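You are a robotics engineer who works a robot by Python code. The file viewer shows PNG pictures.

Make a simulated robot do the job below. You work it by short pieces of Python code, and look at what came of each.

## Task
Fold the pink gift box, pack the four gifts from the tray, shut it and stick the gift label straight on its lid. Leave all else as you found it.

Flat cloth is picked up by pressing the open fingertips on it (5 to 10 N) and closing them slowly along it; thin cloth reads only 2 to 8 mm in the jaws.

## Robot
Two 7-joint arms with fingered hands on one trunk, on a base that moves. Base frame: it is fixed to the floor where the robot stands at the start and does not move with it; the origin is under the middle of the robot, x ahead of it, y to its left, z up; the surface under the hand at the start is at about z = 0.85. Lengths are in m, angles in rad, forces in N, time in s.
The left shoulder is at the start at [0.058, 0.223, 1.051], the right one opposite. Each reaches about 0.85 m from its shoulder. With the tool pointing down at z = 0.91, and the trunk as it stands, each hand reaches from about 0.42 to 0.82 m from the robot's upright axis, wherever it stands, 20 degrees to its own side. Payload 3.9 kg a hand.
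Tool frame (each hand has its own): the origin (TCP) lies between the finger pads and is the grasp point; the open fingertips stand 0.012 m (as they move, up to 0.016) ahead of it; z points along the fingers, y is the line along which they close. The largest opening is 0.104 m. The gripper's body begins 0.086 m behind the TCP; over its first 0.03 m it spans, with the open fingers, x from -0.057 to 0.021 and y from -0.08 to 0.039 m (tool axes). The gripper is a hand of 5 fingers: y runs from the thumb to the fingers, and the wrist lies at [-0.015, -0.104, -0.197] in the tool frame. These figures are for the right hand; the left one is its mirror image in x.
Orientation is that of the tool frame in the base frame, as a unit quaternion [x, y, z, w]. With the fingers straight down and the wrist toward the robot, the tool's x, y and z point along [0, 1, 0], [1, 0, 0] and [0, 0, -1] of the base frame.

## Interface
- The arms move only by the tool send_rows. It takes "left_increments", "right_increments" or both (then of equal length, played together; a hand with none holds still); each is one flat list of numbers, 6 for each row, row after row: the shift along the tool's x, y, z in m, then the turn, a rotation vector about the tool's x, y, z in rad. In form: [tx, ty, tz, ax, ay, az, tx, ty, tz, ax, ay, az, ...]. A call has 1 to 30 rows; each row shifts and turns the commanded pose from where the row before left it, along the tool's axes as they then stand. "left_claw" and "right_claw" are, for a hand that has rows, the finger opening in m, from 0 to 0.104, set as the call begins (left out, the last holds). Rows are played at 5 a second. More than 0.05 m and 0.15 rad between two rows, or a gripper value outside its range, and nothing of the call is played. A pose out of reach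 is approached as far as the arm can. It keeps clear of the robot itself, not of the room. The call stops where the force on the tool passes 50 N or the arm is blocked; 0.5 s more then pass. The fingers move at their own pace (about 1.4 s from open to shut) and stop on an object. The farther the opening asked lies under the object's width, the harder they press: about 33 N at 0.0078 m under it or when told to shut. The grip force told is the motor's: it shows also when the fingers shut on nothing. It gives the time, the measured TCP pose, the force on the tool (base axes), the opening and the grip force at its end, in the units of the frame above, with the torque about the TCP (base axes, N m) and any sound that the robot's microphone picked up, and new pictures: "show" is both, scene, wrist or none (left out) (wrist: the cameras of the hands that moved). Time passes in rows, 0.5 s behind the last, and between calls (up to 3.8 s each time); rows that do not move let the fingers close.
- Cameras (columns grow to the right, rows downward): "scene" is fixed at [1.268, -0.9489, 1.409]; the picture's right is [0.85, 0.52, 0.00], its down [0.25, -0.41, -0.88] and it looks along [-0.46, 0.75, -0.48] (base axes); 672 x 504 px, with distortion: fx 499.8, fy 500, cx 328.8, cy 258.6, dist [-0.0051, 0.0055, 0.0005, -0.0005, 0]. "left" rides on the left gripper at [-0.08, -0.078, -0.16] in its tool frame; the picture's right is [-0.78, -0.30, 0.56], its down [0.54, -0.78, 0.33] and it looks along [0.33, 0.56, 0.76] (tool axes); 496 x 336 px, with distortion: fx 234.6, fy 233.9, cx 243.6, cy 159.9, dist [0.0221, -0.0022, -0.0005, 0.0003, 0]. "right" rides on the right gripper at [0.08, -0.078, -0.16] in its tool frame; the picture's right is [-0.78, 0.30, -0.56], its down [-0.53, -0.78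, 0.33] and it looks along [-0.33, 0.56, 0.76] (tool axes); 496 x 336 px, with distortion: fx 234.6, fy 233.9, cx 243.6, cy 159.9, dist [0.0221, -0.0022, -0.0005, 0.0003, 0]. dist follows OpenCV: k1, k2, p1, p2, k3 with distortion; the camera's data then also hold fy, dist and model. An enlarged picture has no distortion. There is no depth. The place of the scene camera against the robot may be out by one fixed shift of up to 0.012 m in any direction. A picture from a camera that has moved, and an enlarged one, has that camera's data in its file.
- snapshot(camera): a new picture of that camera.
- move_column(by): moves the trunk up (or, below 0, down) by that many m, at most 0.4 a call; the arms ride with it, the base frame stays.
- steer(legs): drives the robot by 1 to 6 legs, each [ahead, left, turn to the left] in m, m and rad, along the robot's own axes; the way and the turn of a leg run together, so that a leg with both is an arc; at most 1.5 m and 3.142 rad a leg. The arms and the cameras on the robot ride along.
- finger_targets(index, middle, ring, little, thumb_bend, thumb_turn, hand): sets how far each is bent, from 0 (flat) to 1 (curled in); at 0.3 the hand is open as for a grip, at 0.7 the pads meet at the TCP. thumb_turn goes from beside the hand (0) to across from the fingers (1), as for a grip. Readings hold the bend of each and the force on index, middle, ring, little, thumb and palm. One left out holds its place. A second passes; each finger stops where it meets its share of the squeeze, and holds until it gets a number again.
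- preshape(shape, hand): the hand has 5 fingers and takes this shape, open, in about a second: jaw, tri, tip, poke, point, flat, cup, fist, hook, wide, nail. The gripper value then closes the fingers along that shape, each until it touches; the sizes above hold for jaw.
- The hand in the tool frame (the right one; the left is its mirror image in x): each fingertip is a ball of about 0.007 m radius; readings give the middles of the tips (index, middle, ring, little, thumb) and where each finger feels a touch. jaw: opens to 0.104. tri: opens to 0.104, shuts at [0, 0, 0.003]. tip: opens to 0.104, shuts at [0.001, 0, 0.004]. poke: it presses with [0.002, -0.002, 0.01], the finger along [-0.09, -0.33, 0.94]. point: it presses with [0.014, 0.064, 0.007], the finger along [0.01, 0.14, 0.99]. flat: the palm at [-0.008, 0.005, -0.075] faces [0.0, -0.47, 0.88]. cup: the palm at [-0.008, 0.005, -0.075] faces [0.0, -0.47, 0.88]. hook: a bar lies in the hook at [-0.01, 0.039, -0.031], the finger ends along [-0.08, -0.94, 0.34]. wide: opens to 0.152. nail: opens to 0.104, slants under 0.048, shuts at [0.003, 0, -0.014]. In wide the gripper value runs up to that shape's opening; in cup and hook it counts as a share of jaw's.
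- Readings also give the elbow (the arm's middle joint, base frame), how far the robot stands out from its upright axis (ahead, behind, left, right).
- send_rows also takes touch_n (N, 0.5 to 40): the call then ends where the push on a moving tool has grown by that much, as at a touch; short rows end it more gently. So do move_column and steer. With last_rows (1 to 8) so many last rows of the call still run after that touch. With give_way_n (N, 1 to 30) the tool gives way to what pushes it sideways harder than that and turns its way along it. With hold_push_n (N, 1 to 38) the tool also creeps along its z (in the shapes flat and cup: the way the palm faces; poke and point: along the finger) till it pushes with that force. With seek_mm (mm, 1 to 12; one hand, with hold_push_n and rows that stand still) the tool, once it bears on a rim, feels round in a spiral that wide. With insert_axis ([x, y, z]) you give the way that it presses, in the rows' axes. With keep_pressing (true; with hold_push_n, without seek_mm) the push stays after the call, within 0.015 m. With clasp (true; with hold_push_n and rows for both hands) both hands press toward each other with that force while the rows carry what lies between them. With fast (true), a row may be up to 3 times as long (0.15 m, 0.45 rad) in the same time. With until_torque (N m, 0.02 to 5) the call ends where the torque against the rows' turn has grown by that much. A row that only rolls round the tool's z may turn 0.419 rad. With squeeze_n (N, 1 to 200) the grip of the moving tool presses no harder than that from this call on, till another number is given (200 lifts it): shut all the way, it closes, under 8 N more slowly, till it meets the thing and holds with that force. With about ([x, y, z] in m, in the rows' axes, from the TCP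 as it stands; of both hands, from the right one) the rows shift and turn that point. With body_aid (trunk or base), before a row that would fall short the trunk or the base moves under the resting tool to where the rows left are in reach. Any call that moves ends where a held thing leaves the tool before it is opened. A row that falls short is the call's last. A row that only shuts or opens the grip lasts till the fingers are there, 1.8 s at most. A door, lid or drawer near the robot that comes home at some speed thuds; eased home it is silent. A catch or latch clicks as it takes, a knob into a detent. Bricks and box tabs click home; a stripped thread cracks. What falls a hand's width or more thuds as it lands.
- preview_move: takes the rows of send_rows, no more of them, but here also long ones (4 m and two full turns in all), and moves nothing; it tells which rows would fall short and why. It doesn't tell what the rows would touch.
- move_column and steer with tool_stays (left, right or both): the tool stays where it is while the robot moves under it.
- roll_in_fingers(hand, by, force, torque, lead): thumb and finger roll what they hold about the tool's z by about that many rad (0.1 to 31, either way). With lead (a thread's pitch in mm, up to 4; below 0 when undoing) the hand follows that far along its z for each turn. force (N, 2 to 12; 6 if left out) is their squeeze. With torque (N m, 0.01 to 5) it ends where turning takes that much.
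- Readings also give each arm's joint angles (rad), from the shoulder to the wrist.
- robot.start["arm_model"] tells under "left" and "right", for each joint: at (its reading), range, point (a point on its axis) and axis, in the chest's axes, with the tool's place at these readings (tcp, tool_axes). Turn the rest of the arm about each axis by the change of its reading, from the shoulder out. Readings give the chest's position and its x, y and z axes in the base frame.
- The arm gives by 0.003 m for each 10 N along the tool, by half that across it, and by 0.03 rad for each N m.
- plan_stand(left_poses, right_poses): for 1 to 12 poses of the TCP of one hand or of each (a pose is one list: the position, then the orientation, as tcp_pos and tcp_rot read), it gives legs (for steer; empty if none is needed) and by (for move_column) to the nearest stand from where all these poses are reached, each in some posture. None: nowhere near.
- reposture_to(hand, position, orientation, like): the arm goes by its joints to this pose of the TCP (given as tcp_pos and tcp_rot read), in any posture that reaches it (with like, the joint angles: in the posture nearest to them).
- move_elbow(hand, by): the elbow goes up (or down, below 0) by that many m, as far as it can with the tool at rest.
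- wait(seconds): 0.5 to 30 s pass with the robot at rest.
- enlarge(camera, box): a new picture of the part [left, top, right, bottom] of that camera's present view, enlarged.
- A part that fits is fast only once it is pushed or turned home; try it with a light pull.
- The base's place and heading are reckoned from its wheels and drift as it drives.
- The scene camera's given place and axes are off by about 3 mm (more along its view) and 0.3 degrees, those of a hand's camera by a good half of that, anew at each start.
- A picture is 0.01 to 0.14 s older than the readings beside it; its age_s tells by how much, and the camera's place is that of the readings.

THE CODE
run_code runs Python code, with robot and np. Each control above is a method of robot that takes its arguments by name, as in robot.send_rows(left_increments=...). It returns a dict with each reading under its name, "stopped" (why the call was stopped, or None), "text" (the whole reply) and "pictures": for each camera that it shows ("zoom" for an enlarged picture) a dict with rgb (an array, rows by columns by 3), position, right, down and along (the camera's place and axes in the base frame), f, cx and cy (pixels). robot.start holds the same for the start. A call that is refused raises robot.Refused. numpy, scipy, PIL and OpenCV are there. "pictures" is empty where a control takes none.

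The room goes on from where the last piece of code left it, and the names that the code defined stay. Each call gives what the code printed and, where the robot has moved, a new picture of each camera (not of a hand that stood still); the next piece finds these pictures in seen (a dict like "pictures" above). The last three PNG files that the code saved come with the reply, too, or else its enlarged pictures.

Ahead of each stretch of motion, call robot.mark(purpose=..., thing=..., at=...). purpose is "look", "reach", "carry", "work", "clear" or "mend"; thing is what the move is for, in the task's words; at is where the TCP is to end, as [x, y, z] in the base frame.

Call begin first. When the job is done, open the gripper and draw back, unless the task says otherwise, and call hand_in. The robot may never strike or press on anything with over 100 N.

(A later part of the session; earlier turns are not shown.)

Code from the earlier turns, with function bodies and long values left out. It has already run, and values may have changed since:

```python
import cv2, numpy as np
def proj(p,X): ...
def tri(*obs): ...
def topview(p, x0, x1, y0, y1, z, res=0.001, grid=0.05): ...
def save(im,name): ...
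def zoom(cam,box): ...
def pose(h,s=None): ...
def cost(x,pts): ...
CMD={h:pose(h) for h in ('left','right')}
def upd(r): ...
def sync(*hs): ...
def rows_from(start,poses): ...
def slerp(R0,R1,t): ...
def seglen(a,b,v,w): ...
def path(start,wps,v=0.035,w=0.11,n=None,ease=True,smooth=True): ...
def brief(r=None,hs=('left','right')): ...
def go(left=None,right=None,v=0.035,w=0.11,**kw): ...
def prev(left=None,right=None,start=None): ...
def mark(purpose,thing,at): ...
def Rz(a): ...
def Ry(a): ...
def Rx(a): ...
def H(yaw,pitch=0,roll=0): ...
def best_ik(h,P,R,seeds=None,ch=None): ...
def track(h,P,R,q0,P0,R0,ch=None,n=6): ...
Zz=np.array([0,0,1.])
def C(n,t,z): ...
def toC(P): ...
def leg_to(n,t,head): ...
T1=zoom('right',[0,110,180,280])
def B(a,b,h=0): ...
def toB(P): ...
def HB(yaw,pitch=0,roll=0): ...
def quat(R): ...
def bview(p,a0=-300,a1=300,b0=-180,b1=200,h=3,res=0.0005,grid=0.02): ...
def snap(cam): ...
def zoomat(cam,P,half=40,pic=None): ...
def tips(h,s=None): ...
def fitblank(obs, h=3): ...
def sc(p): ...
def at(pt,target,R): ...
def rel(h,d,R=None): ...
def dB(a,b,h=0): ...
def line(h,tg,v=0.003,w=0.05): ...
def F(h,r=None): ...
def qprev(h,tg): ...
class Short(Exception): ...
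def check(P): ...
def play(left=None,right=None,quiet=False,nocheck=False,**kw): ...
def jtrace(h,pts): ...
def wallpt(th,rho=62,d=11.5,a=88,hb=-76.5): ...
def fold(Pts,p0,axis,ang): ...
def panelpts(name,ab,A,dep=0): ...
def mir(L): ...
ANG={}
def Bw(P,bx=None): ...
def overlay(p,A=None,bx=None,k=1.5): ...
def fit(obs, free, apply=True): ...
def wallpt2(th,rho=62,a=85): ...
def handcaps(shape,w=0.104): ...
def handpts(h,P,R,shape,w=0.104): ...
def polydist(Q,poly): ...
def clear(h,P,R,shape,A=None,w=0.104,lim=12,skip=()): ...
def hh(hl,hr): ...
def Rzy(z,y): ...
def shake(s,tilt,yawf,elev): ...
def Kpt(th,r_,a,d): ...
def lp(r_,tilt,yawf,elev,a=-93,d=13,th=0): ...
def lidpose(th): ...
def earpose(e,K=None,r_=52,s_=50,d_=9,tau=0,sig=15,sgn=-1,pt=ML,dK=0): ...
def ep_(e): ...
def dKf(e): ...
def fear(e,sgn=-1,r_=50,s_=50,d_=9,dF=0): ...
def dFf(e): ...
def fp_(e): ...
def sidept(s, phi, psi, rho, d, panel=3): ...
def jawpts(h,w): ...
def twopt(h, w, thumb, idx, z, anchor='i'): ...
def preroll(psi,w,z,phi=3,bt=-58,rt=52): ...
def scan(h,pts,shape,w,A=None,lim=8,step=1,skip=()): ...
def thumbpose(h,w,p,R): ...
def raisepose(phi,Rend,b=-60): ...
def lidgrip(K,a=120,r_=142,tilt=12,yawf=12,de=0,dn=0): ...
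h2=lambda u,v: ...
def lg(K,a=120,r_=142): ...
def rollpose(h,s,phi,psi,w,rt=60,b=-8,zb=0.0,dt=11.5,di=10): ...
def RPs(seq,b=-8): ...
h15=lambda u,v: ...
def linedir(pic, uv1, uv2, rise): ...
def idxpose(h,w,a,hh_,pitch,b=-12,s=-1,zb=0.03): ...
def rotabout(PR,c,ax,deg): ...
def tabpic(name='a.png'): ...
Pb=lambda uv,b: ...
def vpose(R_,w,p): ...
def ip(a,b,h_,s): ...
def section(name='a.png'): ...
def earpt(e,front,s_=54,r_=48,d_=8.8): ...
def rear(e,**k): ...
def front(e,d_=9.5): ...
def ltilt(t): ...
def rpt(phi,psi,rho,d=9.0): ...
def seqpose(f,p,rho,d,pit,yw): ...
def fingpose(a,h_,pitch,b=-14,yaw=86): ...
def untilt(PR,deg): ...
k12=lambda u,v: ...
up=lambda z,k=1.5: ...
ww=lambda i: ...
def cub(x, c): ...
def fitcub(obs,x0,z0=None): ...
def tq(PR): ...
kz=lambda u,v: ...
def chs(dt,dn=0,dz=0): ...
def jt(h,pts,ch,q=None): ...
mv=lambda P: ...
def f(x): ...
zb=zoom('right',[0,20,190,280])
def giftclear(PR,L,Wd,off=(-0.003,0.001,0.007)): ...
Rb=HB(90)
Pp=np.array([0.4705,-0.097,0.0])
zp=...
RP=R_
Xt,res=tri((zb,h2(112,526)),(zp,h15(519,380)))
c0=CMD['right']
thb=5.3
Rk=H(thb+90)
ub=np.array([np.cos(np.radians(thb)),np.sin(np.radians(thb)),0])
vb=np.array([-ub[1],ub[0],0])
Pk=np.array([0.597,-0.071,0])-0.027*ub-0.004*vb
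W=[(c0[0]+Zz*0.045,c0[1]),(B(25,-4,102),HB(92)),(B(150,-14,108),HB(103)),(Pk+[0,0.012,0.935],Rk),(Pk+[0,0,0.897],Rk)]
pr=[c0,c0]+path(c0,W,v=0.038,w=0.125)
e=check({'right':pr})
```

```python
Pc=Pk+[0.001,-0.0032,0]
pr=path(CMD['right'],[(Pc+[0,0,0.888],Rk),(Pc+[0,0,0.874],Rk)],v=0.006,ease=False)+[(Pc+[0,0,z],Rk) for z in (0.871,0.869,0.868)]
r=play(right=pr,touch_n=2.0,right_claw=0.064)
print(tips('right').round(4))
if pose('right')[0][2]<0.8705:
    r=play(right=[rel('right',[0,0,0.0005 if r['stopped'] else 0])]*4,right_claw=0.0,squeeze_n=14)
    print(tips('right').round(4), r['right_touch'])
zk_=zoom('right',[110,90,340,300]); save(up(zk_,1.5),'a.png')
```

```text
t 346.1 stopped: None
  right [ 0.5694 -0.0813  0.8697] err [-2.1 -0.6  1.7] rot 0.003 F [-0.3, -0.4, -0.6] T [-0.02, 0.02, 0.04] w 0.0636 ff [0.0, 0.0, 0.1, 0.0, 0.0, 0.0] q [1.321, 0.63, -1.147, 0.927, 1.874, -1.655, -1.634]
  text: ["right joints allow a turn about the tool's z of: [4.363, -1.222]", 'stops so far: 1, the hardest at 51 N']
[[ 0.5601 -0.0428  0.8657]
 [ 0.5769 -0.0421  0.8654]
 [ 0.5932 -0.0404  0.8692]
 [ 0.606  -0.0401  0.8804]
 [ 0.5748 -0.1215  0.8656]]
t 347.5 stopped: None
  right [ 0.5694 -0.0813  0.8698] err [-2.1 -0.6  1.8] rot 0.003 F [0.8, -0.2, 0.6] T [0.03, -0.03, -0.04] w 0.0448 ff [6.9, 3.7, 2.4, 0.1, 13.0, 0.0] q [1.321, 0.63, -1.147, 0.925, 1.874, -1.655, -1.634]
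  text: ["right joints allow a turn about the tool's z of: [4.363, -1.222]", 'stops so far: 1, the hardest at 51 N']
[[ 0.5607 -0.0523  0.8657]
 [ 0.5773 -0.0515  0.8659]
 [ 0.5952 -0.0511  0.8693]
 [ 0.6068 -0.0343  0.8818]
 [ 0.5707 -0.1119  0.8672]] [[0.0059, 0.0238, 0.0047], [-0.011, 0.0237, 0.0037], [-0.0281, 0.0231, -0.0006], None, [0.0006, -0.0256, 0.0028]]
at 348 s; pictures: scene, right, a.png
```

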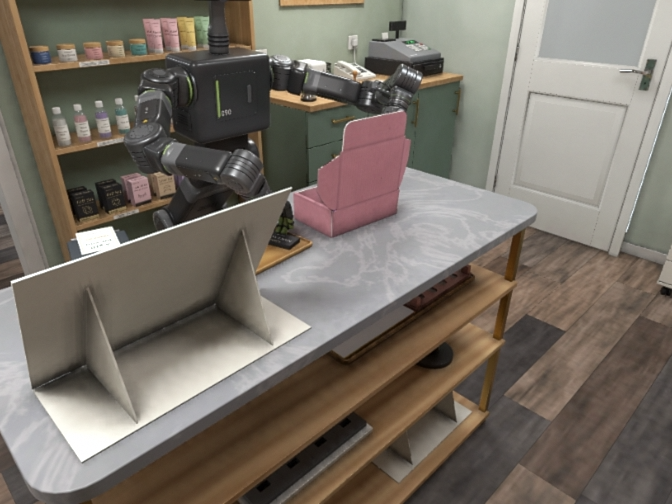

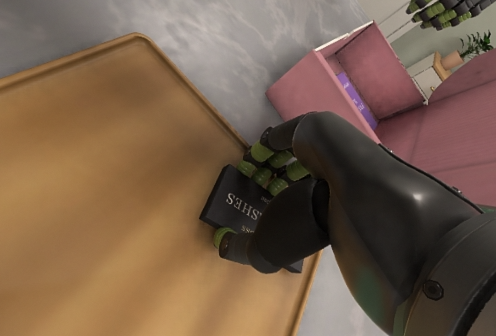

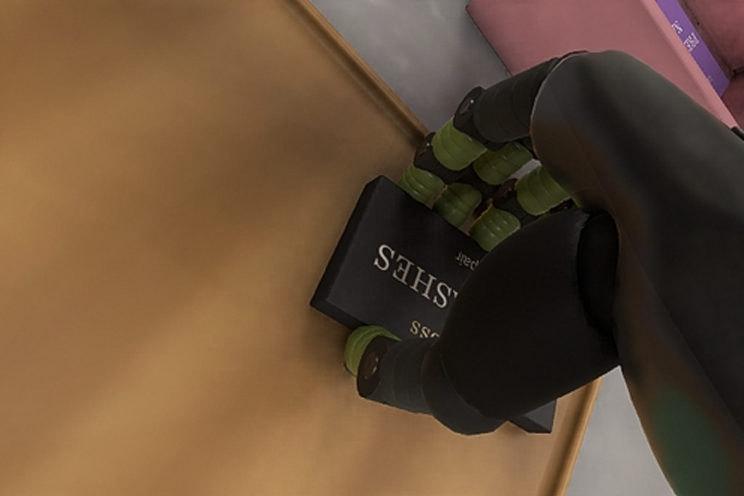

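```python
c0=CMD['right']
W=[(c0[0]+Zz*0.035,c0[1]),(B(225,-22,103),HB(108)),(B(130,-26,114),HB(99)),(B(30,-25,112),HB(91)),(B(1,-24,85),Rb),(B(0,-24,50),Rb)]
pr=path(c0,W,v=0.033,w=0.115)
e=check({'right':pr}); print(len(pr),e,[giftclear(p,0.102,0.05,(-0.028,0,0.009)) for p in pr]); scan('right',pr,'jaw',0.045,lim=14,step=3)
if not e:
    mark('carry','black silk lashes (gift)',B(0,-24,42))
    r=play(right=pr,quiet=True)
    r=play(right=[(B(0,-24,h_),Rb) for h_ in (47,45,43,41.5,40,38.5,37)],touch_n=1.5)
    print(toB(tips('right')).round(1),toB(pose('right')[0]))
    save(np.hstack([up(zoomat('left',B(0,0,30),half=80))[:490],up(zoom('right',[90,60,340,300]),1.5)[:490]]),'a.png')
```

```text
13 None [{}, {}, {}, {}, {}, {'R2': 19}, {'R2': 19}, {'R2': 19}, {}, {}, {}, {}, {}]
0 [252.  -8.  29.] [ 1.4   0.64 -1.29  0.91  1.98 -1.62 -1.65  0.01] 
3 [219. -24. 105.] [ 1.57  0.72 -1.41  1.16  2.11 -1.51 -1.35  0.  ] 
6 [121. -26. 114.] [ 1.55  0.6  -1.36  1.27  2.   -1.34 -1.01  0.  ] 
9 [ 27. -25. 112.] [ 1.54  0.42 -1.35  1.25  1.85 -1.22 -0.74  0.  ] 
12 [ -0. -24.  50.] [ 1.43  0.35 -1.36  1.2   1.76 -1.13 -0.74  0.  ] 
t 353.1 stopped: stopped in row 7 (right hand): the force on the tool changed by as much as was asked; the commanded pose now lies on the row's line, as far along as the tool got
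  right [0.6365 0.1653 0.8885] err [0. 0. 0.] rot 0.0 F [-0.4, -0.2, 0.6] T [0.01, -0.01, -0.01] w 0.0437 ff [7.7, 4.0, 1.5, 0.0, 13.4, 0.0] q [1.354, 0.332, -1.237, 1.208, 1.655, -1.194, -0.737]
  text: ["right joints allow a turn about the tool's z of: [3.316, -0.873]", 'stops so far: 1, the hardest at 51 N', "stopped in row 7 (right hand): the force on the tool changed by as much as was asked; the commanded pose now lies on the row's line, as far along as the tool got"]
[[-29.5 -30.9  34.8]
 [-30.  -14.1  34.2]
 [-29.7   3.4  37.8]
 [-45.5  16.5  50.3]
 [ 28.8 -24.9  35.1]] [ -1.9756 -24.9623  38.5   ]
at 353 s; pictures: scene, right, a.png
```

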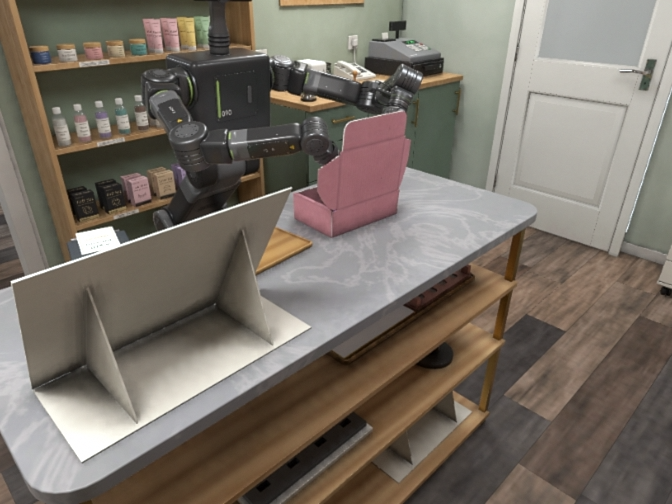

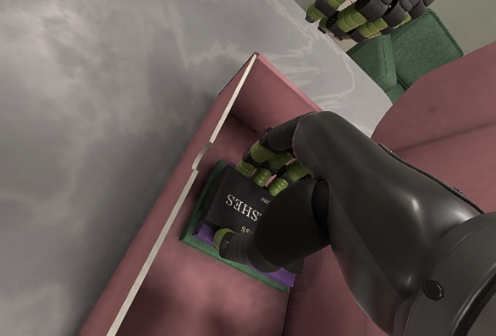

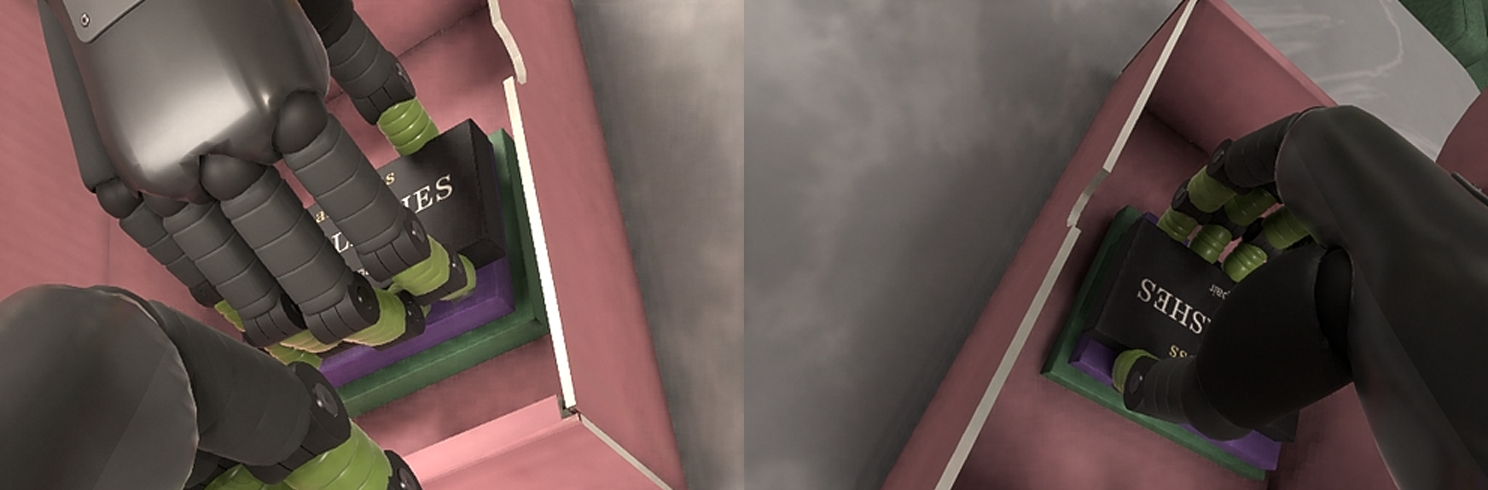

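```python
c0=CMD['right']; Rt=H(22); Pt=np.array([0.4495,-0.2125,0])+Rt@np.array([0.002,0,0])
W=[(c0[0]+Zz*0.04,c0[1]),(B(30,-32,102),HB(86)),(B(190,-70,108),HB(66)),(Pt+[0.012,0.03,0.925],H(26)),(Pt+[0,0,0.895],Rt)]
pr=[c0,c0]+path(c0,W,v=0.04,w=0.125)
e=check({'right':pr}); print(len(pr),e); scan('right',pr,'jaw',0.064,lim=16,step=2)
if not e:
    mark('reach','gold lip balm tin (gift)',Pt+[0,0,0.87])
    r=play(right=pr,right_claw=0.064)
    R_=snap('right'); print(tips('right').round(4))
    save(np.hstack([up(R_)[:490],topview(R_,0.38,0.52,-0.28,-0.14,0.873,res=0.00028,grid=0.01)[:490]]),'a.png')
```

```text
16 None
0 [ -2. -25.  38.] [ 1.35  0.33 -1.24  1.2   1.66 -1.19 -0.74  0.  ] 
2 [ -2. -25.  53.] [ 1.38  0.33 -1.23  1.21  1.67 -1.21 -0.73  0.  ] 
4 [ 36. -33. 103.] [ 1.44  0.47 -1.22  1.38  1.68 -1.24 -0.57  0.01] 
6 [110. -53. 107.] [ 1.42  0.72 -1.21  1.62  1.66 -1.19 -0.4   0.  ] 
8 [187. -70. 108.] [ 1.38  0.96 -1.18  1.78  1.65 -1.15 -0.31  0.  ] 
10 [266. -76. 103.] [ 1.34  1.16 -1.16  1.82  1.69 -1.11 -0.33  0.  ] 
12 [344. -79.  87.] [ 1.27  1.33 -1.16  1.79  1.73 -1.04 -0.39  0.  ] 
14 [405. -82.  55.] [ 1.19  1.43 -1.19  1.74  1.77 -0.92 -0.45  0.  ] 
15 [414. -82.  45.] [ 1.16  1.44 -1.2   1.72  1.77 -0.89 -0.46  0.  ] 
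t 358.4 stopped: None
  right [ 0.4461 -0.2107  0.8965] err [-2.7 -0.1  1.5] rot 0.005 F [-0.3, 0.3, -0.3] T [-0.01, 0.01, 0.05] w 0.0661 ff [0.0, 0.0, 0.1, 0.0, 0.0, 0.0] q [1.066, 1.445, -1.086, 1.74, 1.747, -0.902, -0.438]
  text: ["right joints allow a turn about the tool's z of: [3.142, -2.618]", 'stops so far: 1, the hardest at 51 N']
[[ 0.4805 -0.1906  0.8924]
 [ 0.4867 -0.2067  0.8933]
 [ 0.4929 -0.2219  0.8961]
 [ 0.5001 -0.2344  0.9081]
 [ 0.4084 -0.2258  0.8935]]
at 358 s; pictures: scene, right, a.png
```

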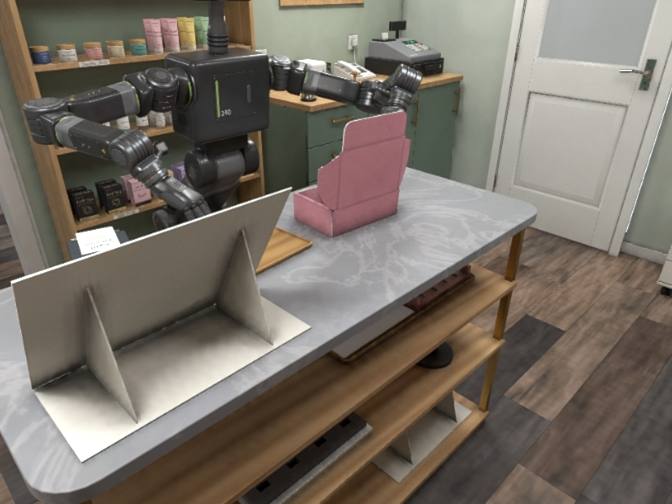

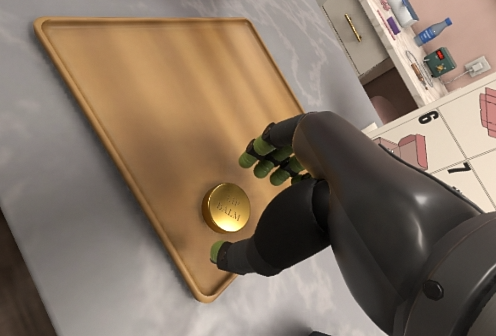

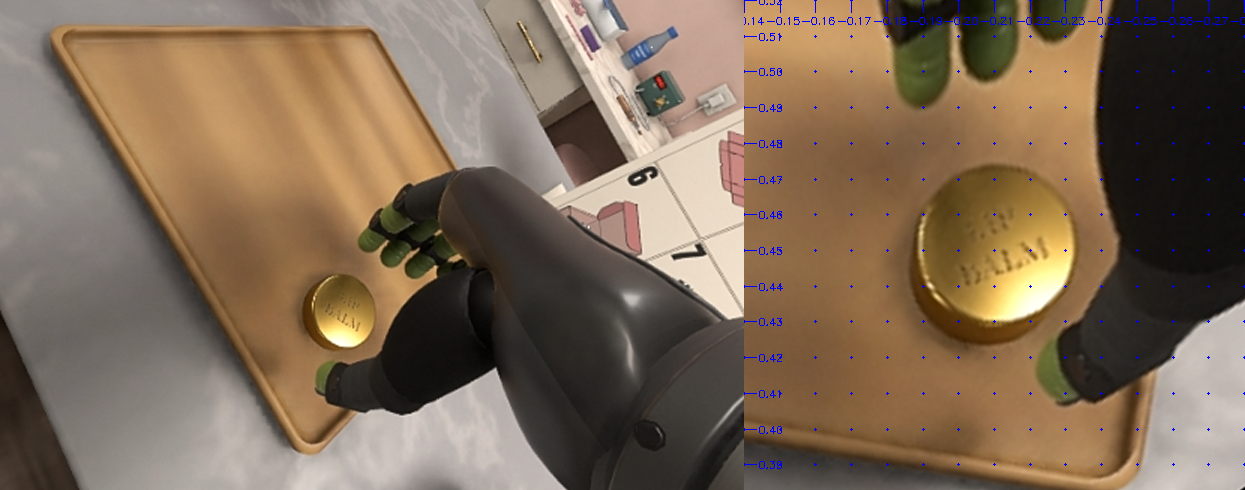

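```python
Pc=Pt+[0.004,0.0008,0]
pr=path(CMD['right'],[(Pc+[0,0,0.884],Rt),(Pc+[0,0,0.8685],Rt)],v=0.007)
r=play(right=pr,touch_n=3.0,quiet=True)
print(r['stopped'],tips('right').round(4))
if pose('right')[0][2]<0.873:
    r=play(right=[rel('right',[0,0,0.0005 if r['stopped'] else 0])]*4,right_claw=0.0,squeeze_n=14)
    print(tips('right').round(4), r['right_touch'])
zk_=zoom('right',[130,110,330,290]); save(up(zk_,1.5),'a.png')
```

```text
None [[ 0.4847 -0.1884  0.8652]
 [ 0.4909 -0.2045  0.8661]
 [ 0.4971 -0.2197  0.869 ]
 [ 0.5042 -0.2322  0.881 ]
 [ 0.4126 -0.2236  0.8663]]
t 362.5 stopped: None
  right [ 0.4503 -0.2083  0.8697] err [-2.5  1.5  1.2] rot 0.005 F [-0.1, -0.2, 1.0] T [0.0, -0.02, 0.02] w 0.0333 ff [6.3, 5.0, 0.1, 0.1, 11.5, 0.1] q [1.021, 1.419, -1.107, 1.716, 1.733, -0.841, -0.459]
  text: ["right joints allow a turn about the tool's z of: [3.142, -2.618]", 'stops so far: 1, the hardest at 51 N']
[[ 0.4683 -0.1939  0.8657]
 [ 0.4771 -0.2091  0.8661]
 [ 0.4756 -0.2286  0.8696]
 [ 0.484  -0.2414  0.8818]
 [ 0.4245 -0.2187  0.8668]] [[0.0054, 0.0181, 0.0055], [-0.0104, 0.02, 0.0049], None, None, [-0.0007, -0.0223, 0.003]]
at 363 s; pictures: scene, right, a.png
```

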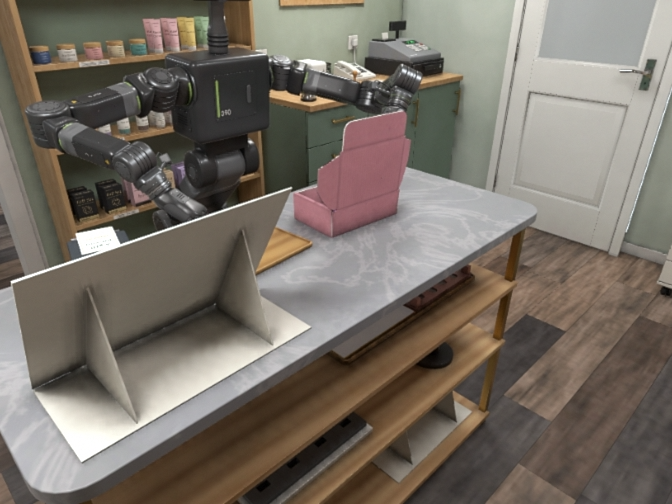

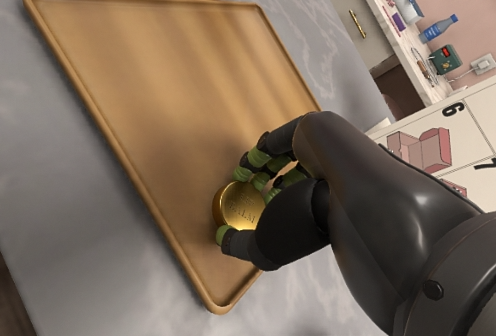

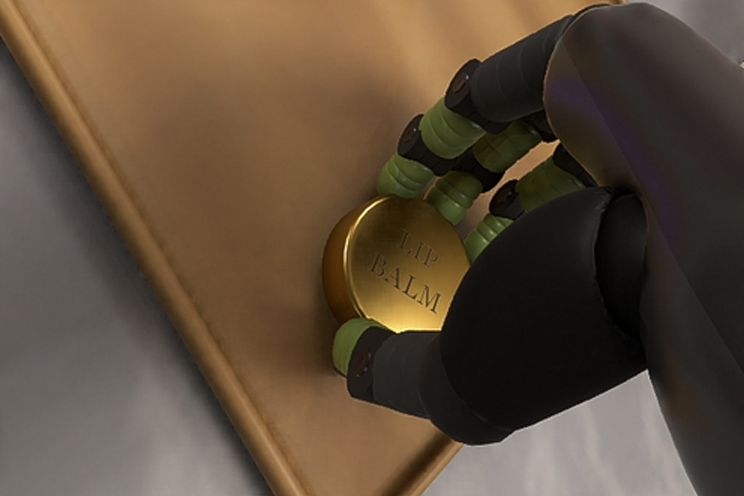

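```python
c0=CMD['right']; Rtb=HB(55); ptin=B(-1,2,0)+Rtb@np.array([0.002,0,0])+dB(2,0)
W=[(c0[0]+Zz*0.03,c0[1]),(B(350,-72,92),HB(43)),(B(170,-35,112),HB(50)),(B(35,-4,112),Rtb),(ptin+Zz*0.088,Rtb),(ptin+Zz*0.060,Rtb)]
pr=path(c0,W,v=0.038,w=0.115)
e=check({'right':pr}); print(len(pr),e); scan('right',pr,'jaw',0.035,lim=18,step=2); print(clear('right',ptin+Zz*0.052,Rtb,'jaw',None,0.06,lim=25))
if not e:
    mark('carry','gold lip balm tin (gift)',ptin+Zz*0.052)
    r=play(right=pr,quiet=True)
    r=play(right=[(ptin+Zz*h_/1000,Rtb) for h_ in (57,55,53,51.5,50,48.5,47)],touch_n=1.5)
    print(toB(tips('right')).round(1),toB(pose('right')[0]))
    save(np.hstack([up(zoomat('left',B(0,0,40),half=80))[:490],up(zoom('right',[90,60,340,300]),1.5)[:490]]),'a.png')
```

```text
15 None
0 [412. -79.  32.] [ 1.04  1.41 -1.09  1.7   1.74 -0.88 -0.47  0.  ] 
2 [373. -75.  84.] [ 1.15  1.36 -1.04  1.77  1.68 -1.03 -0.32  0.  ] 
4 [303. -64. 101.] [ 1.23  1.21 -1.05  1.82  1.56 -1.11 -0.15  0.  ] 
6 [229. -48. 110.] [ 1.31  1.02 -1.09  1.8   1.46 -1.16 -0.02  0.  ] 
8 [156. -32. 112.] [ 1.37  0.82 -1.15  1.72  1.39 -1.18  0.05  0.  ] 
10 [ 81. -14. 112.] [ 1.43  0.61 -1.2   1.58  1.35 -1.17  0.08  0.  ] 
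12 [ 10.  -1. 102.] [ 1.45  0.41 -1.25  1.42  1.31 -1.14  0.09  0.  ] 
14 [-0.  0. 60.] [ 1.39  0.39 -1.29  1.39  1.26 -1.07  0.09  0.  ] lid/l0:16 lid/l1:17
K/l1:16 K/l2:17 K/r1:23 lid/l0:11 lid/l1:12 lid/l2:16 lid/r0:21 lid/r1:22 lid/palm:25
t 368.5 stopped: stopped in row 7 (right hand): the force on the tool changed by as much as was asked; the commanded pose now lies on the row's line, as far along as the tool got
  right [0.6597 0.1535 0.9023] err [0. 0. 0.] rot 0.0 F [-0.5, 0.1, 0.5] T [-0.01, 0.0, 0.0] w 0.0338 ff [7.7, 6.4, 0.1, 0.0, 13.7, 0.0] q [1.372, 0.396, -1.285, 1.415, 1.225, -1.061, 0.11]
  text: ["right joints allow a turn about the tool's z of: [2.443, -1.222]", 'stops so far: 1, the hardest at 51 N', "stopped in row 7 (right hand): the force on the tool changed by as much as was asked; the commanded pose now lies on the row's line, as far along as the tool got"]
[[-19.4   8.4  48.5]
 [-11.7  23.4  48.7]
 [  5.1  33.   52.3]
 [ 11.5  47.   64.6]
 [ 24.4 -15.3  49.3]] [ 1.7617  0.7964 52.3   ]
at 368 s; pictures: scene, right, a.png
```

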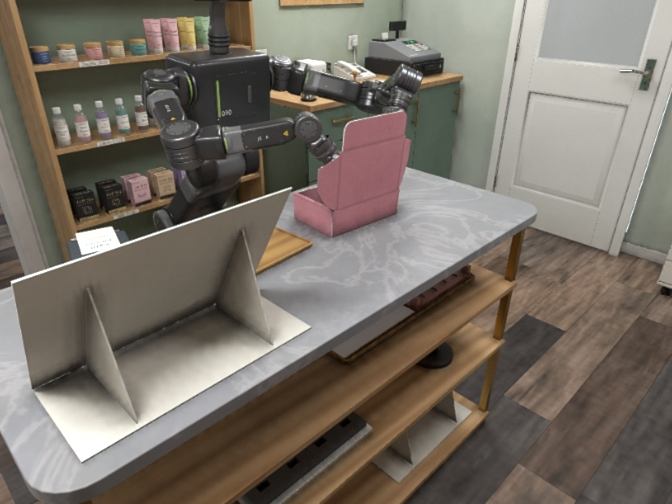

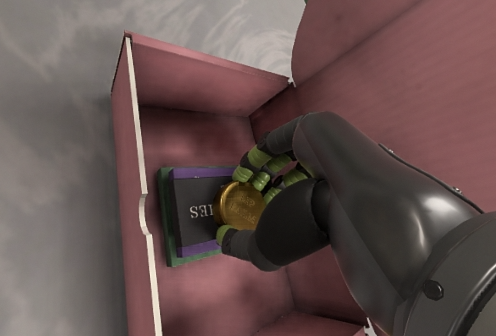

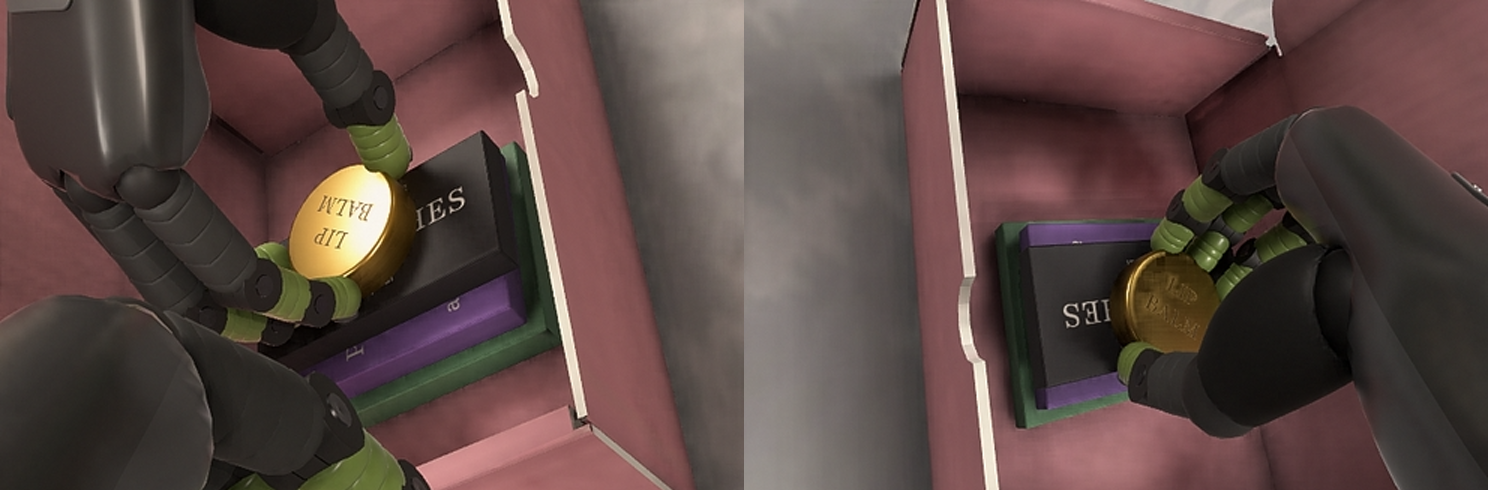

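```python
brief()
def TT(w): return np.array([0,-(w/2+0.008),0.003])
def Rside(s,gam,dl):
    g,d=np.radians(gam),np.radians(dl)
    return Rzy((-s*np.cos(g)*np.cos(d),np.sin(g)*np.cos(d),-np.sin(d)),(s*np.sin(g),np.cos(g),0))
def dustpt(s,th,d,r,off=10.5,lid=None):
    A=dict(ANG); k='dR' if s>0 else 'dL'; A[k]=th
    if lid is not None: A['lid']=lid
    return panelpts(k,(s*(107+d),150+r),A,off)[0]
def dustpose(s,th,d,r,gam,dl,w,off=10.5,lid=None):
    return at(TT(w),B(*dustpt(s,th,d,r,off,lid)),Rside(s,gam,dl))
wD=0.075
sw=[(0,52,66,12,22),(20,52,66,14,10.5),(45,52,66,18,10.5),(70,51,66,20,10.5),(95,50,66,18,10.5),(115,48,66,12,10.5),(135,46,66,6,10.5)]
SWR=[dustpose(1,th,d,r_,g_,20,wD,off) for th,d,r_,g_,off in sw]
for s_,p in zip(sw,SWR):
    print(s_,toB(p[0]+p[1]@TT(wD)).round(0),toB(p[0]+p[1]@[0.006,wD/2+.007,.004]).round(0),clear('right',*p,'jaw',{'dR':s_[0]},wD,lim=14))
c0=CMD['right']
pre=dustpose(1,0,90,66,14,24,wD,off=14)
W=[(c0[0]+Zz*0.035+dB(0,-5),c0[1]),(B(55,-12,118),slerp(c0[1],pre[1],0.15)),(B(175,20,140),slerp(c0[1],pre[1],0.6)),(pre[0]+dB(18,-38),slerp(c0[1],pre[1],0.92)),pre,SWR[0]]
pr=[c0,c0]+path(c0,W,v=0.035,w=0.13)
print(len(pr),check({'right':pr+path(SWR[0],SWR[1:],v=0.015)})); scan('right',pr,'jaw',0.06,lim=16)
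print(jtrace('right',pr+path(SWR[0],SWR[1:],v=0.015))[len(pr):].round(2))
```

```text
t 368.5 stopped: stopped in row 7 (right hand): the force on the tool changed by as much as was asked; the commanded pose now lies on the row's line, as far along as the tool got
  left [0.6631 0.3463 0.9689] err [0. 0. 0.] rot 0.0 F [-0.1, 1.1, -0.3] T [0.01, 0.03, 0.0] w 0.0358 ff [0.0, 0.0, 0.0, 0.0, 0.0, 0.1] q [1.307, 0.703, -0.93, 1.429, 1.677, -1.484, -0.754]
  right [0.6597 0.1535 0.9023] err [0. 0. 0.] rot 0.0 F [-0.5, 0.1, 0.5] T [-0.01, 0.0, 0.0] w 0.0338 ff [7.7, 6.4, 0.1, 0.0, 13.7, 0.0] q [1.372, 0.396, -1.285, 1.415, 1.225, -1.061, 0.11]
  text: ["right joints allow a turn about the tool's z of: [2.443, -1.222]", 'stops so far: 1, the hardest at 51 N', "stopped in row 7 (right hand): the force on the tool changed by as much as was asked; the commanded pose now lies on the row's line, as far along as the tool got"]
(0, 52, 66, 12, 22) [159. 108. 141.] [175. 196. 146.] dR/t1:1 dR/t2:2
(20, 52, 66, 14, 10.5) [159.  78. 143.] [178. 166. 148.] dR/t2:-3 dR/t1:-1
(45, 52, 66, 18, 10.5) [151.  56. 144.] [176. 143. 149.] dR/t2:0 dR/t1:5
(70, 51, 66, 20, 10.5) [134.  41. 145.] [162. 127. 150.] dR/t2:0 dR/t1:11
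(95, 50, 66, 18, 10.5) [113.  35. 146.] [138. 122. 151.] dR/t2:0
(115, 48, 66, 12, 10.5) [ 96.  38. 145.] [112. 126. 151.] dR/t2:-1
(135, 46, 66, 6, 10.5) [ 82.  46. 145.] [ 88. 136. 150.] dR/t2:-1
19 None
0 [ 2.  1. 52.] [ 1.37  0.39 -1.28  1.4   1.23 -1.06  0.1   0.  ] K/l1:16 lid/l0:10 lid/l1:11 lid/l2:15
1 [ 2.  1. 52.] [ 1.37  0.39 -1.28  1.4   1.23 -1.06  0.1   0.  ] K/l1:16 lid/l0:10 lid/l1:11 lid/l2:15
2 [ 1. -0. 65.] [ 1.39  0.39 -1.28  1.41  1.25 -1.08  0.11  0.  ] lid/l0:13 lid/l1:14
3 [ 3. -5. 91.] [ 1.43  0.41 -1.26  1.45  1.27 -1.11  0.15  0.  ] 
4 [ 31. -12. 110.] [ 1.41  0.52 -1.21  1.55  1.3  -1.1   0.23  0.  ] 
5 [ 60. -11. 120.] [ 1.38  0.62 -1.16  1.6   1.35 -1.06  0.28  0.  ] 
6 [ 82.  -6. 126.] [ 1.34  0.7  -1.12  1.62  1.38 -1.01  0.32  0.  ] 
7 [104.  -1. 130.] [ 1.3   0.76 -1.08  1.63  1.42 -0.96  0.36  0.  ] dR/l0:12 dR/l1:13
8 [124.   4. 134.] [ 1.26  0.82 -1.04  1.64  1.46 -0.91  0.4   0.  ] dR/l0:8 dR/l1:9 dR/r0:14 dR/r1:15 dR/l2:16
9 [144.  10. 137.] [ 1.21  0.87 -1.    1.64  1.5  -0.85  0.45  0.  ] dR/r0:10 dR/r1:11 dR/l1:12 dR/l2:14
10 [163.  16. 139.] [ 1.16  0.92 -0.97  1.64  1.54 -0.79  0.49  0.  ] dR/r1:13 dR/m0:14 dR/r2:15 dR/m1:15
11 [182.  23. 140.] [ 1.12  0.96 -0.94  1.63  1.58 -0.74  0.53  0.  ] dR/i1:16
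12 [203.  39. 141.] [ 1.08  0.97 -0.9   1.57  1.63 -0.69  0.55  0.  ] dR/i2:16
13 [220.  62. 142.] [ 1.06  0.95 -0.87  1.49  1.68 -0.66  0.56  0.  ] 
14 [230.  87. 142.] [ 1.05  0.91 -0.85  1.4   1.69 -0.63  0.59  0.  ] 
15 [227. 111. 142.] [ 1.06  0.86 -0.85  1.33  1.66 -0.58  0.69  0.  ] 
16 [211. 142. 142.] [ 1.1   0.76 -0.87  1.22  1.61 -0.54  0.77  0.  ] 
17 [185. 152. 142.] [ 1.09  0.68 -0.83  1.15  1.66 -0.53  0.7   0.01] dR/t1:15 dR/t2:15
18 [171. 151. 142.] [ 1.09  0.66 -0.83  1.15  1.65 -0.52  0.71  0.  ] dR/t1:6 dR/t2:7
[[ 1.07  0.68 -0.83  1.19  1.62 -0.51  0.75  0.  ]
 [ 1.05  0.73 -0.85  1.29  1.54 -0.47  0.88  0.01]
 [ 1.02  0.77 -0.86  1.39  1.4  -0.45  1.05  0.01]
 [ 0.95  0.79 -0.79  1.51  1.14 -0.47  1.3   0.02]
 [ 0.89  0.78 -0.73  1.6   0.95 -0.52  1.46  0.01]
 [ 0.85  0.75 -0.69  1.65  0.83 -0.57  1.55  0.01]
 [ 0.86  0.73 -0.7   1.66  0.83 -0.58  1.54  0.  ]
 [ 0.89  0.71 -0.74  1.63  0.92 -0.55  1.46  0.  ]
 [ 0.95  0.69 -0.79  1.55  1.09 -0.53  1.29  0.01]
 [ 0.98  0.65 -0.8   1.47  1.27 -0.53  1.09  0.01]
 [ 0.99  0.63 -0.8   1.43  1.34 -0.54  1.01  0.  ]]
at 368 s; pictures: scene
```

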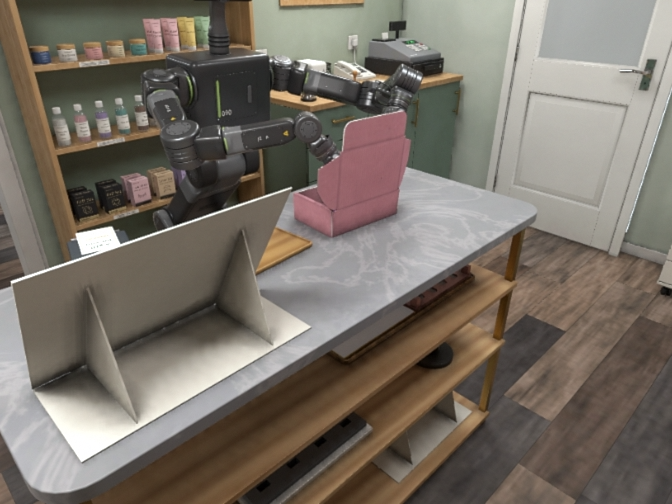

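```python
sw=[(0,52,66,2,23),(20,52,66,8,11),(45,52,66,15,10.5),(70,51,66,18,10.5),(95,50,66,17,10.5),(115,48,66,12,10.5),(135,46,66,6,10.5)]
SWR=[dustpose(1,th,d,r_,g_,20,wD,off) for th,d,r_,g_,off in sw]
pre=dustpose(1,0,92,66,4,24,wD,off=17)
W=[(c0[0]+Zz*0.035+dB(0,-5),c0[1]),(B(55,-18,118),slerp(c0[1],pre[1],0.15)),(B(180,-2,140),slerp(c0[1],pre[1],0.58)),(pre[0]+dB(30,-50),slerp(c0[1],pre[1],0.9)),pre,SWR[0]]
pr=[c0,c0]+path(c0,W,v=0.035,w=0.13)
I60=np.array([-0.006,0.037,0.004]); RaL=HB(-79,-2)
aL=lambda h_:at(I60,B(-68,-18,h_),RaL)
l0=CMD['left']
pl=[l0]*7+path(l0,[(aL(100)[0]+dB(-8,0),RaL),aL(60),aL(14)],n=len(pr)-7-3)+[aL(7),aL(1),aL(-3)]
print(len(pr),len(pl),check({'right':pr,'left':pl})); scan('right',pr,'jaw',0.06,lim=16); scan('left',pl[6:],'jaw',0.06,lim=16)
print([hh((*a_,'jaw',0.06),(*b_,'jaw',0.06))[0] for a_,b_ in zip(pl,pr)])
print([hh((*aL(10),'jaw',0.06),(*b_,'jaw',wD))[0] for b_ in SWR])
```

```text
18 18 None
0 [ 2.  1. 52.] [ 1.37  0.39 -1.28  1.4   1.23 -1.06  0.1   0.  ] K/l1:16 lid/l0:10 lid/l1:11 lid/l2:15
1 [ 2.  1. 52.] [ 1.37  0.39 -1.28  1.4   1.23 -1.06  0.1   0.  ] K/l1:16 lid/l0:10 lid/l1:11 lid/l2:15
2 [ 1. -0. 65.] [ 1.39  0.39 -1.28  1.41  1.25 -1.08  0.11  0.  ] lid/l0:12 lid/l1:13
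3 [ 4. -6. 92.] [ 1.43  0.42 -1.26  1.45  1.27 -1.11  0.15  0.  ] 
4 [ 35. -15. 111.] [ 1.41  0.54 -1.2   1.55  1.33 -1.1   0.22  0.  ] 
5 [ 66. -18. 121.] [ 1.37  0.64 -1.15  1.61  1.38 -1.07  0.26  0.  ] 
6 [ 92. -17. 127.] [ 1.33  0.73 -1.1   1.64  1.44 -1.02  0.29  0.  ] 
7 [117. -15. 133.] [ 1.28  0.81 -1.05  1.65  1.51 -0.98  0.32  0.  ] 
8 [142. -11. 137.] [ 1.23  0.88 -1.01  1.65  1.58 -0.93  0.33  0.  ] 
9 [166.  -6. 139.] [ 1.17  0.94 -0.96  1.64  1.66 -0.88  0.34  0.  ] 
10 [189.   2. 140.] [ 1.11  0.97 -0.91  1.61  1.73 -0.84  0.34  0.  ] 
11 [212.  25. 141.] [ 1.07  0.96 -0.85  1.5   1.81 -0.83  0.31  0.  ] 
12 [230.  57. 142.] [ 1.06  0.91 -0.79  1.35  1.86 -0.84  0.28  0.  ] 
13 [237.  88. 142.] [ 1.06  0.83 -0.75  1.21  1.87 -0.84  0.29  0.  ] 
14 [226. 118. 142.] [ 1.09  0.74 -0.72  1.09  1.85 -0.82  0.33  0.  ] 
15 [206. 147. 142.] [ 1.13  0.63 -0.71  0.97  1.82 -0.79  0.36  0.  ] 
16 [177. 155. 142.] [ 1.13  0.55 -0.67  0.9   1.83 -0.8   0.32  0.01] 
17 [163. 154. 142.] [ 1.12  0.52 -0.65  0.9   1.81 -0.8   0.32  0.  ] dR/t1:11 dR/t2:12
0 [-182.  -58.  119.] [ 1.35  0.72 -1.01  1.42  1.72 -1.44 -0.77  0.  ] 
1 [-171.  -51.  119.] [ 1.39  0.7  -1.07  1.39  1.74 -1.41 -0.77  0.  ] 
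2 [-145.  -36.  117.] [ 1.43  0.62 -1.13  1.31  1.75 -1.39 -0.78  0.  ] 
3 [-124.  -24.  111.] [ 1.46  0.55 -1.17  1.24  1.76 -1.37 -0.8   0.  ] 
4 [-112.  -19.  104.] [ 1.47  0.51 -1.2   1.2   1.77 -1.36 -0.83  0.  ] 
5 [-106.  -19.   78.] [ 1.43  0.51 -1.23  1.2   1.76 -1.31 -0.84  0.  ] eFL/t2:16 L1/t2:12 L2/t2:14
6 [-105.  -19.   51.] [ 1.39  0.5  -1.24  1.2   1.75 -1.27 -0.87  0.  ] eFL/t2:14 L1/t2:11
7 [-105.  -19.   28.] [ 1.35  0.5  -1.25  1.18  1.74 -1.23 -0.89  0.  ] base/m2:13 base/i2:13 eFL/t0:13 eFL/t2:14 L1/t0:9 L1/t2:11 L1/t1:15 L2/t0:10 table/i2:16
8 [-105.  -19.   19.] [ 1.34  0.5  -1.25  1.18  1.73 -1.22 -0.9   0.  ] base/m2:4 base/i2:4 base/r2:8 eFL/t0:11 eFL/t2:14 L1/t0:8 L1/t2:11 L1/t1:14 L2/t0:9 L2/palm:15 L2/t1:16 L3/palm:16 table/i2:7
9 [-105.  -19.   12.] [ 1.33  0.49 -1.25  1.17  1.73 -1.21 -0.91  0.  ] base/m2:-3 base/i2:-3 base/r2:1 base/i1:14 base/m1:14 base/t2:15 eFL/t0:10 eFL/t2:14 L1/t0:7 L1/t2:11 L1/t1:14 L1/palm:16 L2/t0:9 L2/palm:9 L2/l0:12 L3/palm:9 L3/l0:12 table/i2:0
10 [-105.  -19.    6.] [ 1.32  0.49 -1.25  1.17  1.72 -1.21 -0.92  0.  ] base/m2:-8 base/i2:-8 base/r2:-5 base/i1:8 base/m1:8 base/r1:12 base/l2:12 base/t2:13 eFL/t0:10 eFL/t2:14 eKL/palm:12 eKL/l0:16 L1/t0:7 L1/palm:11 L1/t2:11 L1/t1:14 L2/palm:5 L2/l0:8 L2/t0:8 L3/palm:5 L3/l0:8 table/i2:-6
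11 [-105.  -19.    2.] [ 1.31  0.49 -1.25  1.16  1.72 -1.2  -0.92  0.  ] base/r2:-8 base/m2:-7 base/i2:-7 base/i1:4 base/m1:4 base/r1:8 base/l2:8 base/t2:13 eFL/t0:10 eFL/t2:14 eKL/palm:9 eKL/l0:13 L1/t0:7 L1/palm:8 L1/t2:11 L1/t1:14 L1/l0:14 L2/palm:2 L2/l0:6 L2/t0:8 L3/palm:2 L3/l0:5 table/t2:-7
[100, 100, 97, 94, 124, 161, 190, 205, 203, 207, 223, 248, 277, 290, 282, 269, 247, 236]
[230, 223, 213, 196, 176, 161, 148]
at 368 s; pictures: scene
```

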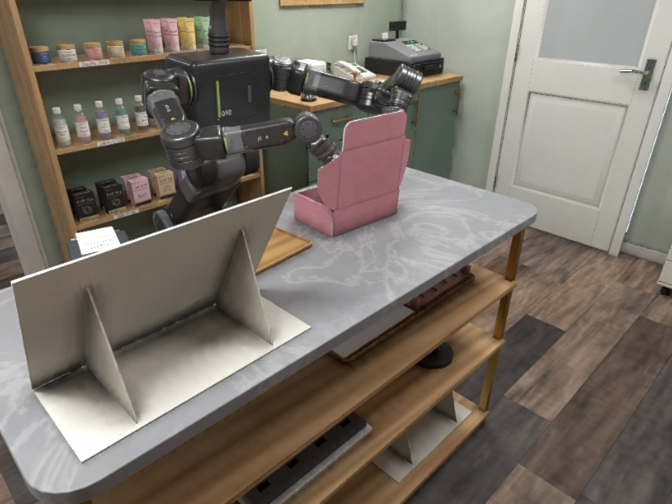

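```python
mark('reach','right dust flap of the gift box lid',SWR[0][0])
r=play(left=pl,right=pr,right_claw=0.06,left_claw=0.06)
print(toB(tips('left')).round(0)); print(toB(tips('right')).round(0))
L_=snap('left'); R_=snap('right'); zs=sc(zoom('scene',[250,100,430,260]))
save(np.hstack([overlay(L_),overlay(R_)]),'a.png'); save(overlay(zs,k=1.5),'b.png')
```

```text
t 374.4 stopped: None
  left [0.6764 0.2579 0.8654] err [ 1.2 -3.4 13.1] rot 0.033 F [-1.4, 5.3, 20.6] T [-0.69, 0.22, -0.09] w 0.0587 ff [13.8, 6.7, 0.0, 0.0, 0.0, 0.0] q [1.211, 0.459, -1.021, 1.178, 1.58, -1.314, -0.915]
  right [ 0.7533 -0.0486  0.9898] err [ 0.4  0.1 -1.9] rot 0.009 F [0.0, 0.3, 0.2] T [0.02, -0.01, 0.04] w 0.06 ff [0.0, 0.0, 0.0, 0.1, 0.0, 0.0] q [1.169, 0.56, -0.806, 0.895, 1.962, -0.74, 0.284]
  text: ["left joints allow a turn about the tool's z of: [0.873, -3.491]", "right joints allow a turn about the tool's z of: [1.222, -0.524]", 'stops so far: 1, the hardest at 51 N']
[[ -67.  -15.   11.]
 [ -68.    0.   12.]
 [ -72.   18.   15.]
 [ -73.   33.   28.]
 [-139.  -25.   12.]]
[[159. 192. 145.]
 [164. 192. 128.]
 [174. 191. 114.]
 [190. 192. 105.]
 [159. 116. 138.]]
at 374 s; pictures: scene, right, left, a.png, b.png
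```

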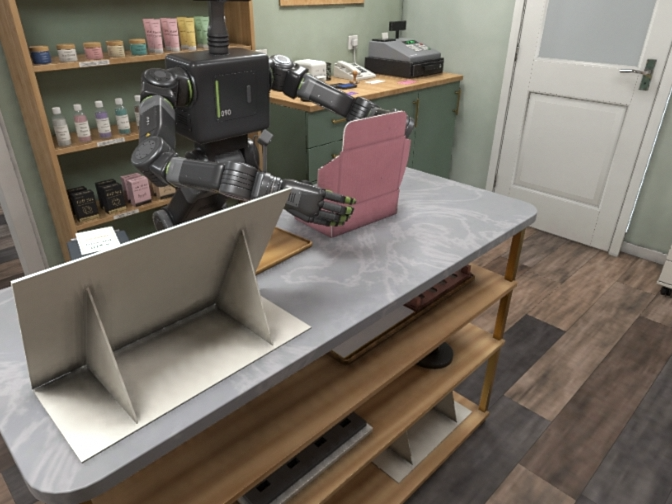

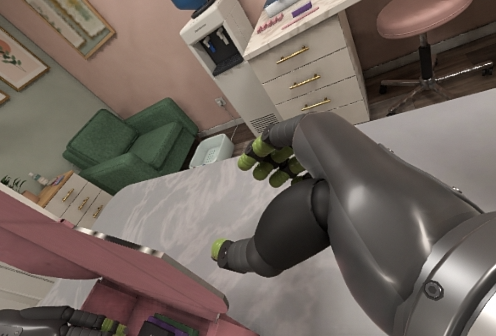

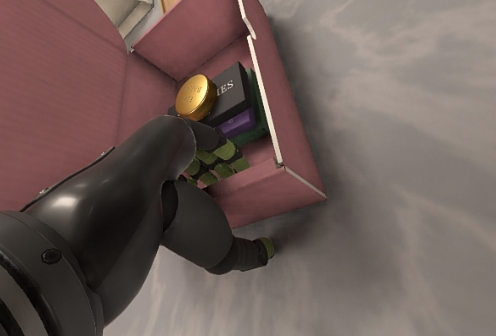

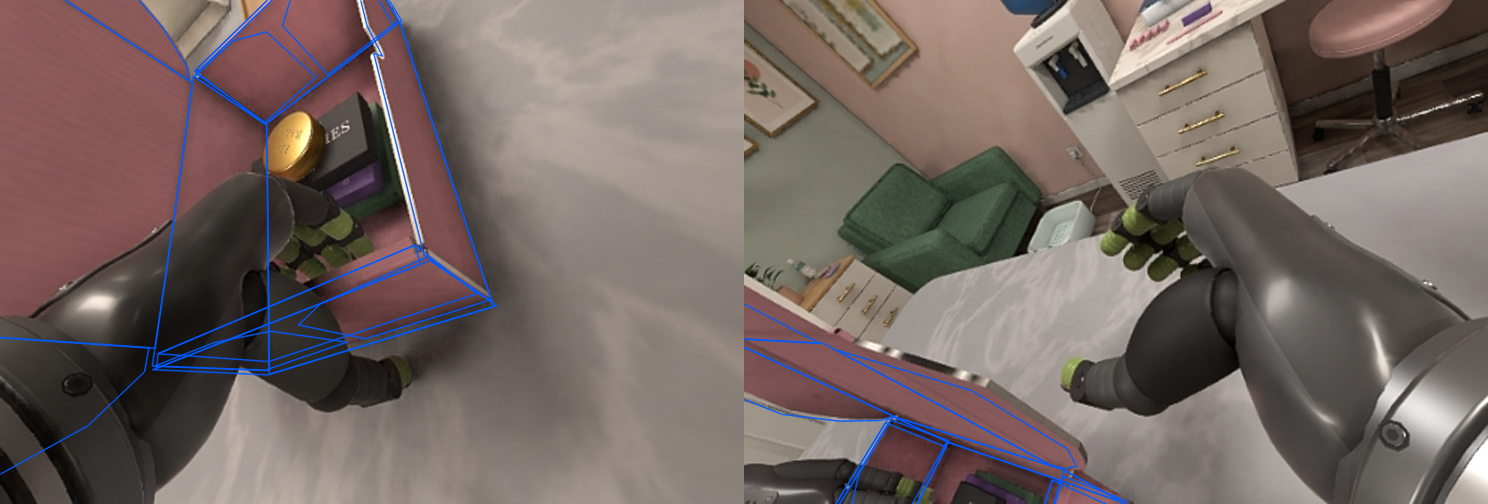

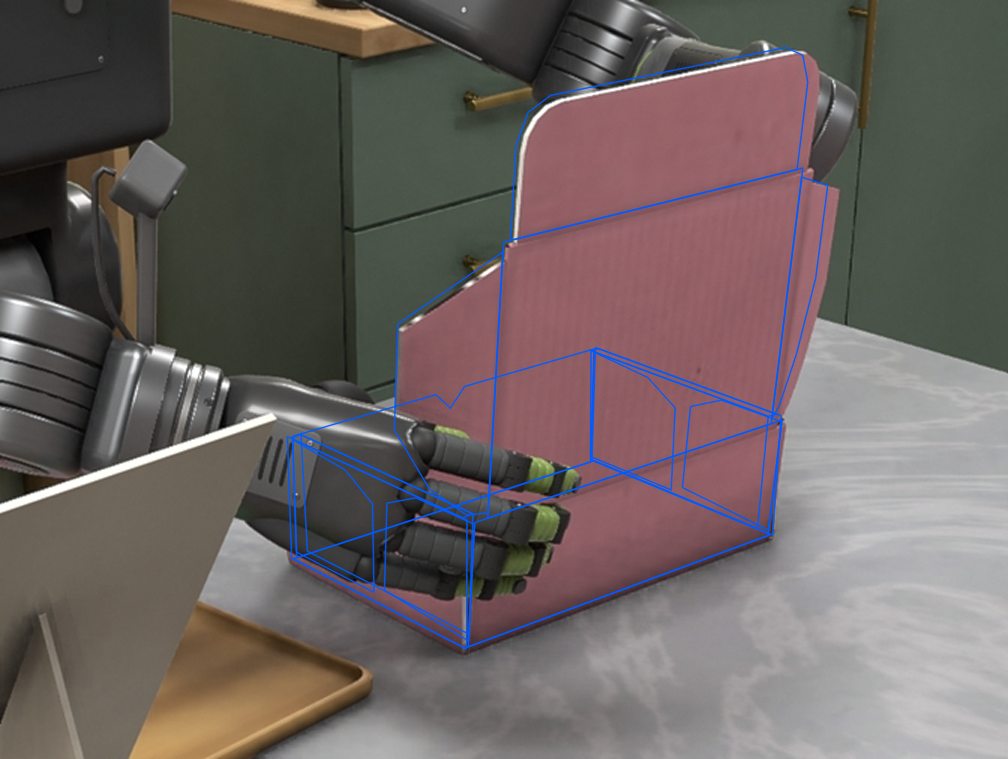

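```python
zr=zoom('right',[40,190,260,336]); save(np.vstack([overlay(zr,k=2)]),'a.png')
for ab in ((172,216),(172,271),(107,294),(148,178)): print(ab,((proj(zr,Bw(panelpts('dR',ab,ANG,1.2)))[0]+.5)*2-.5).round(0))
```

```text
(172, 216) [792. 487.]
(172, 271) [503. 308.]
(107, 294) [ 99. 185.]
(148, 178) [817. 540.]
at 374 s; pictures: a.png
```

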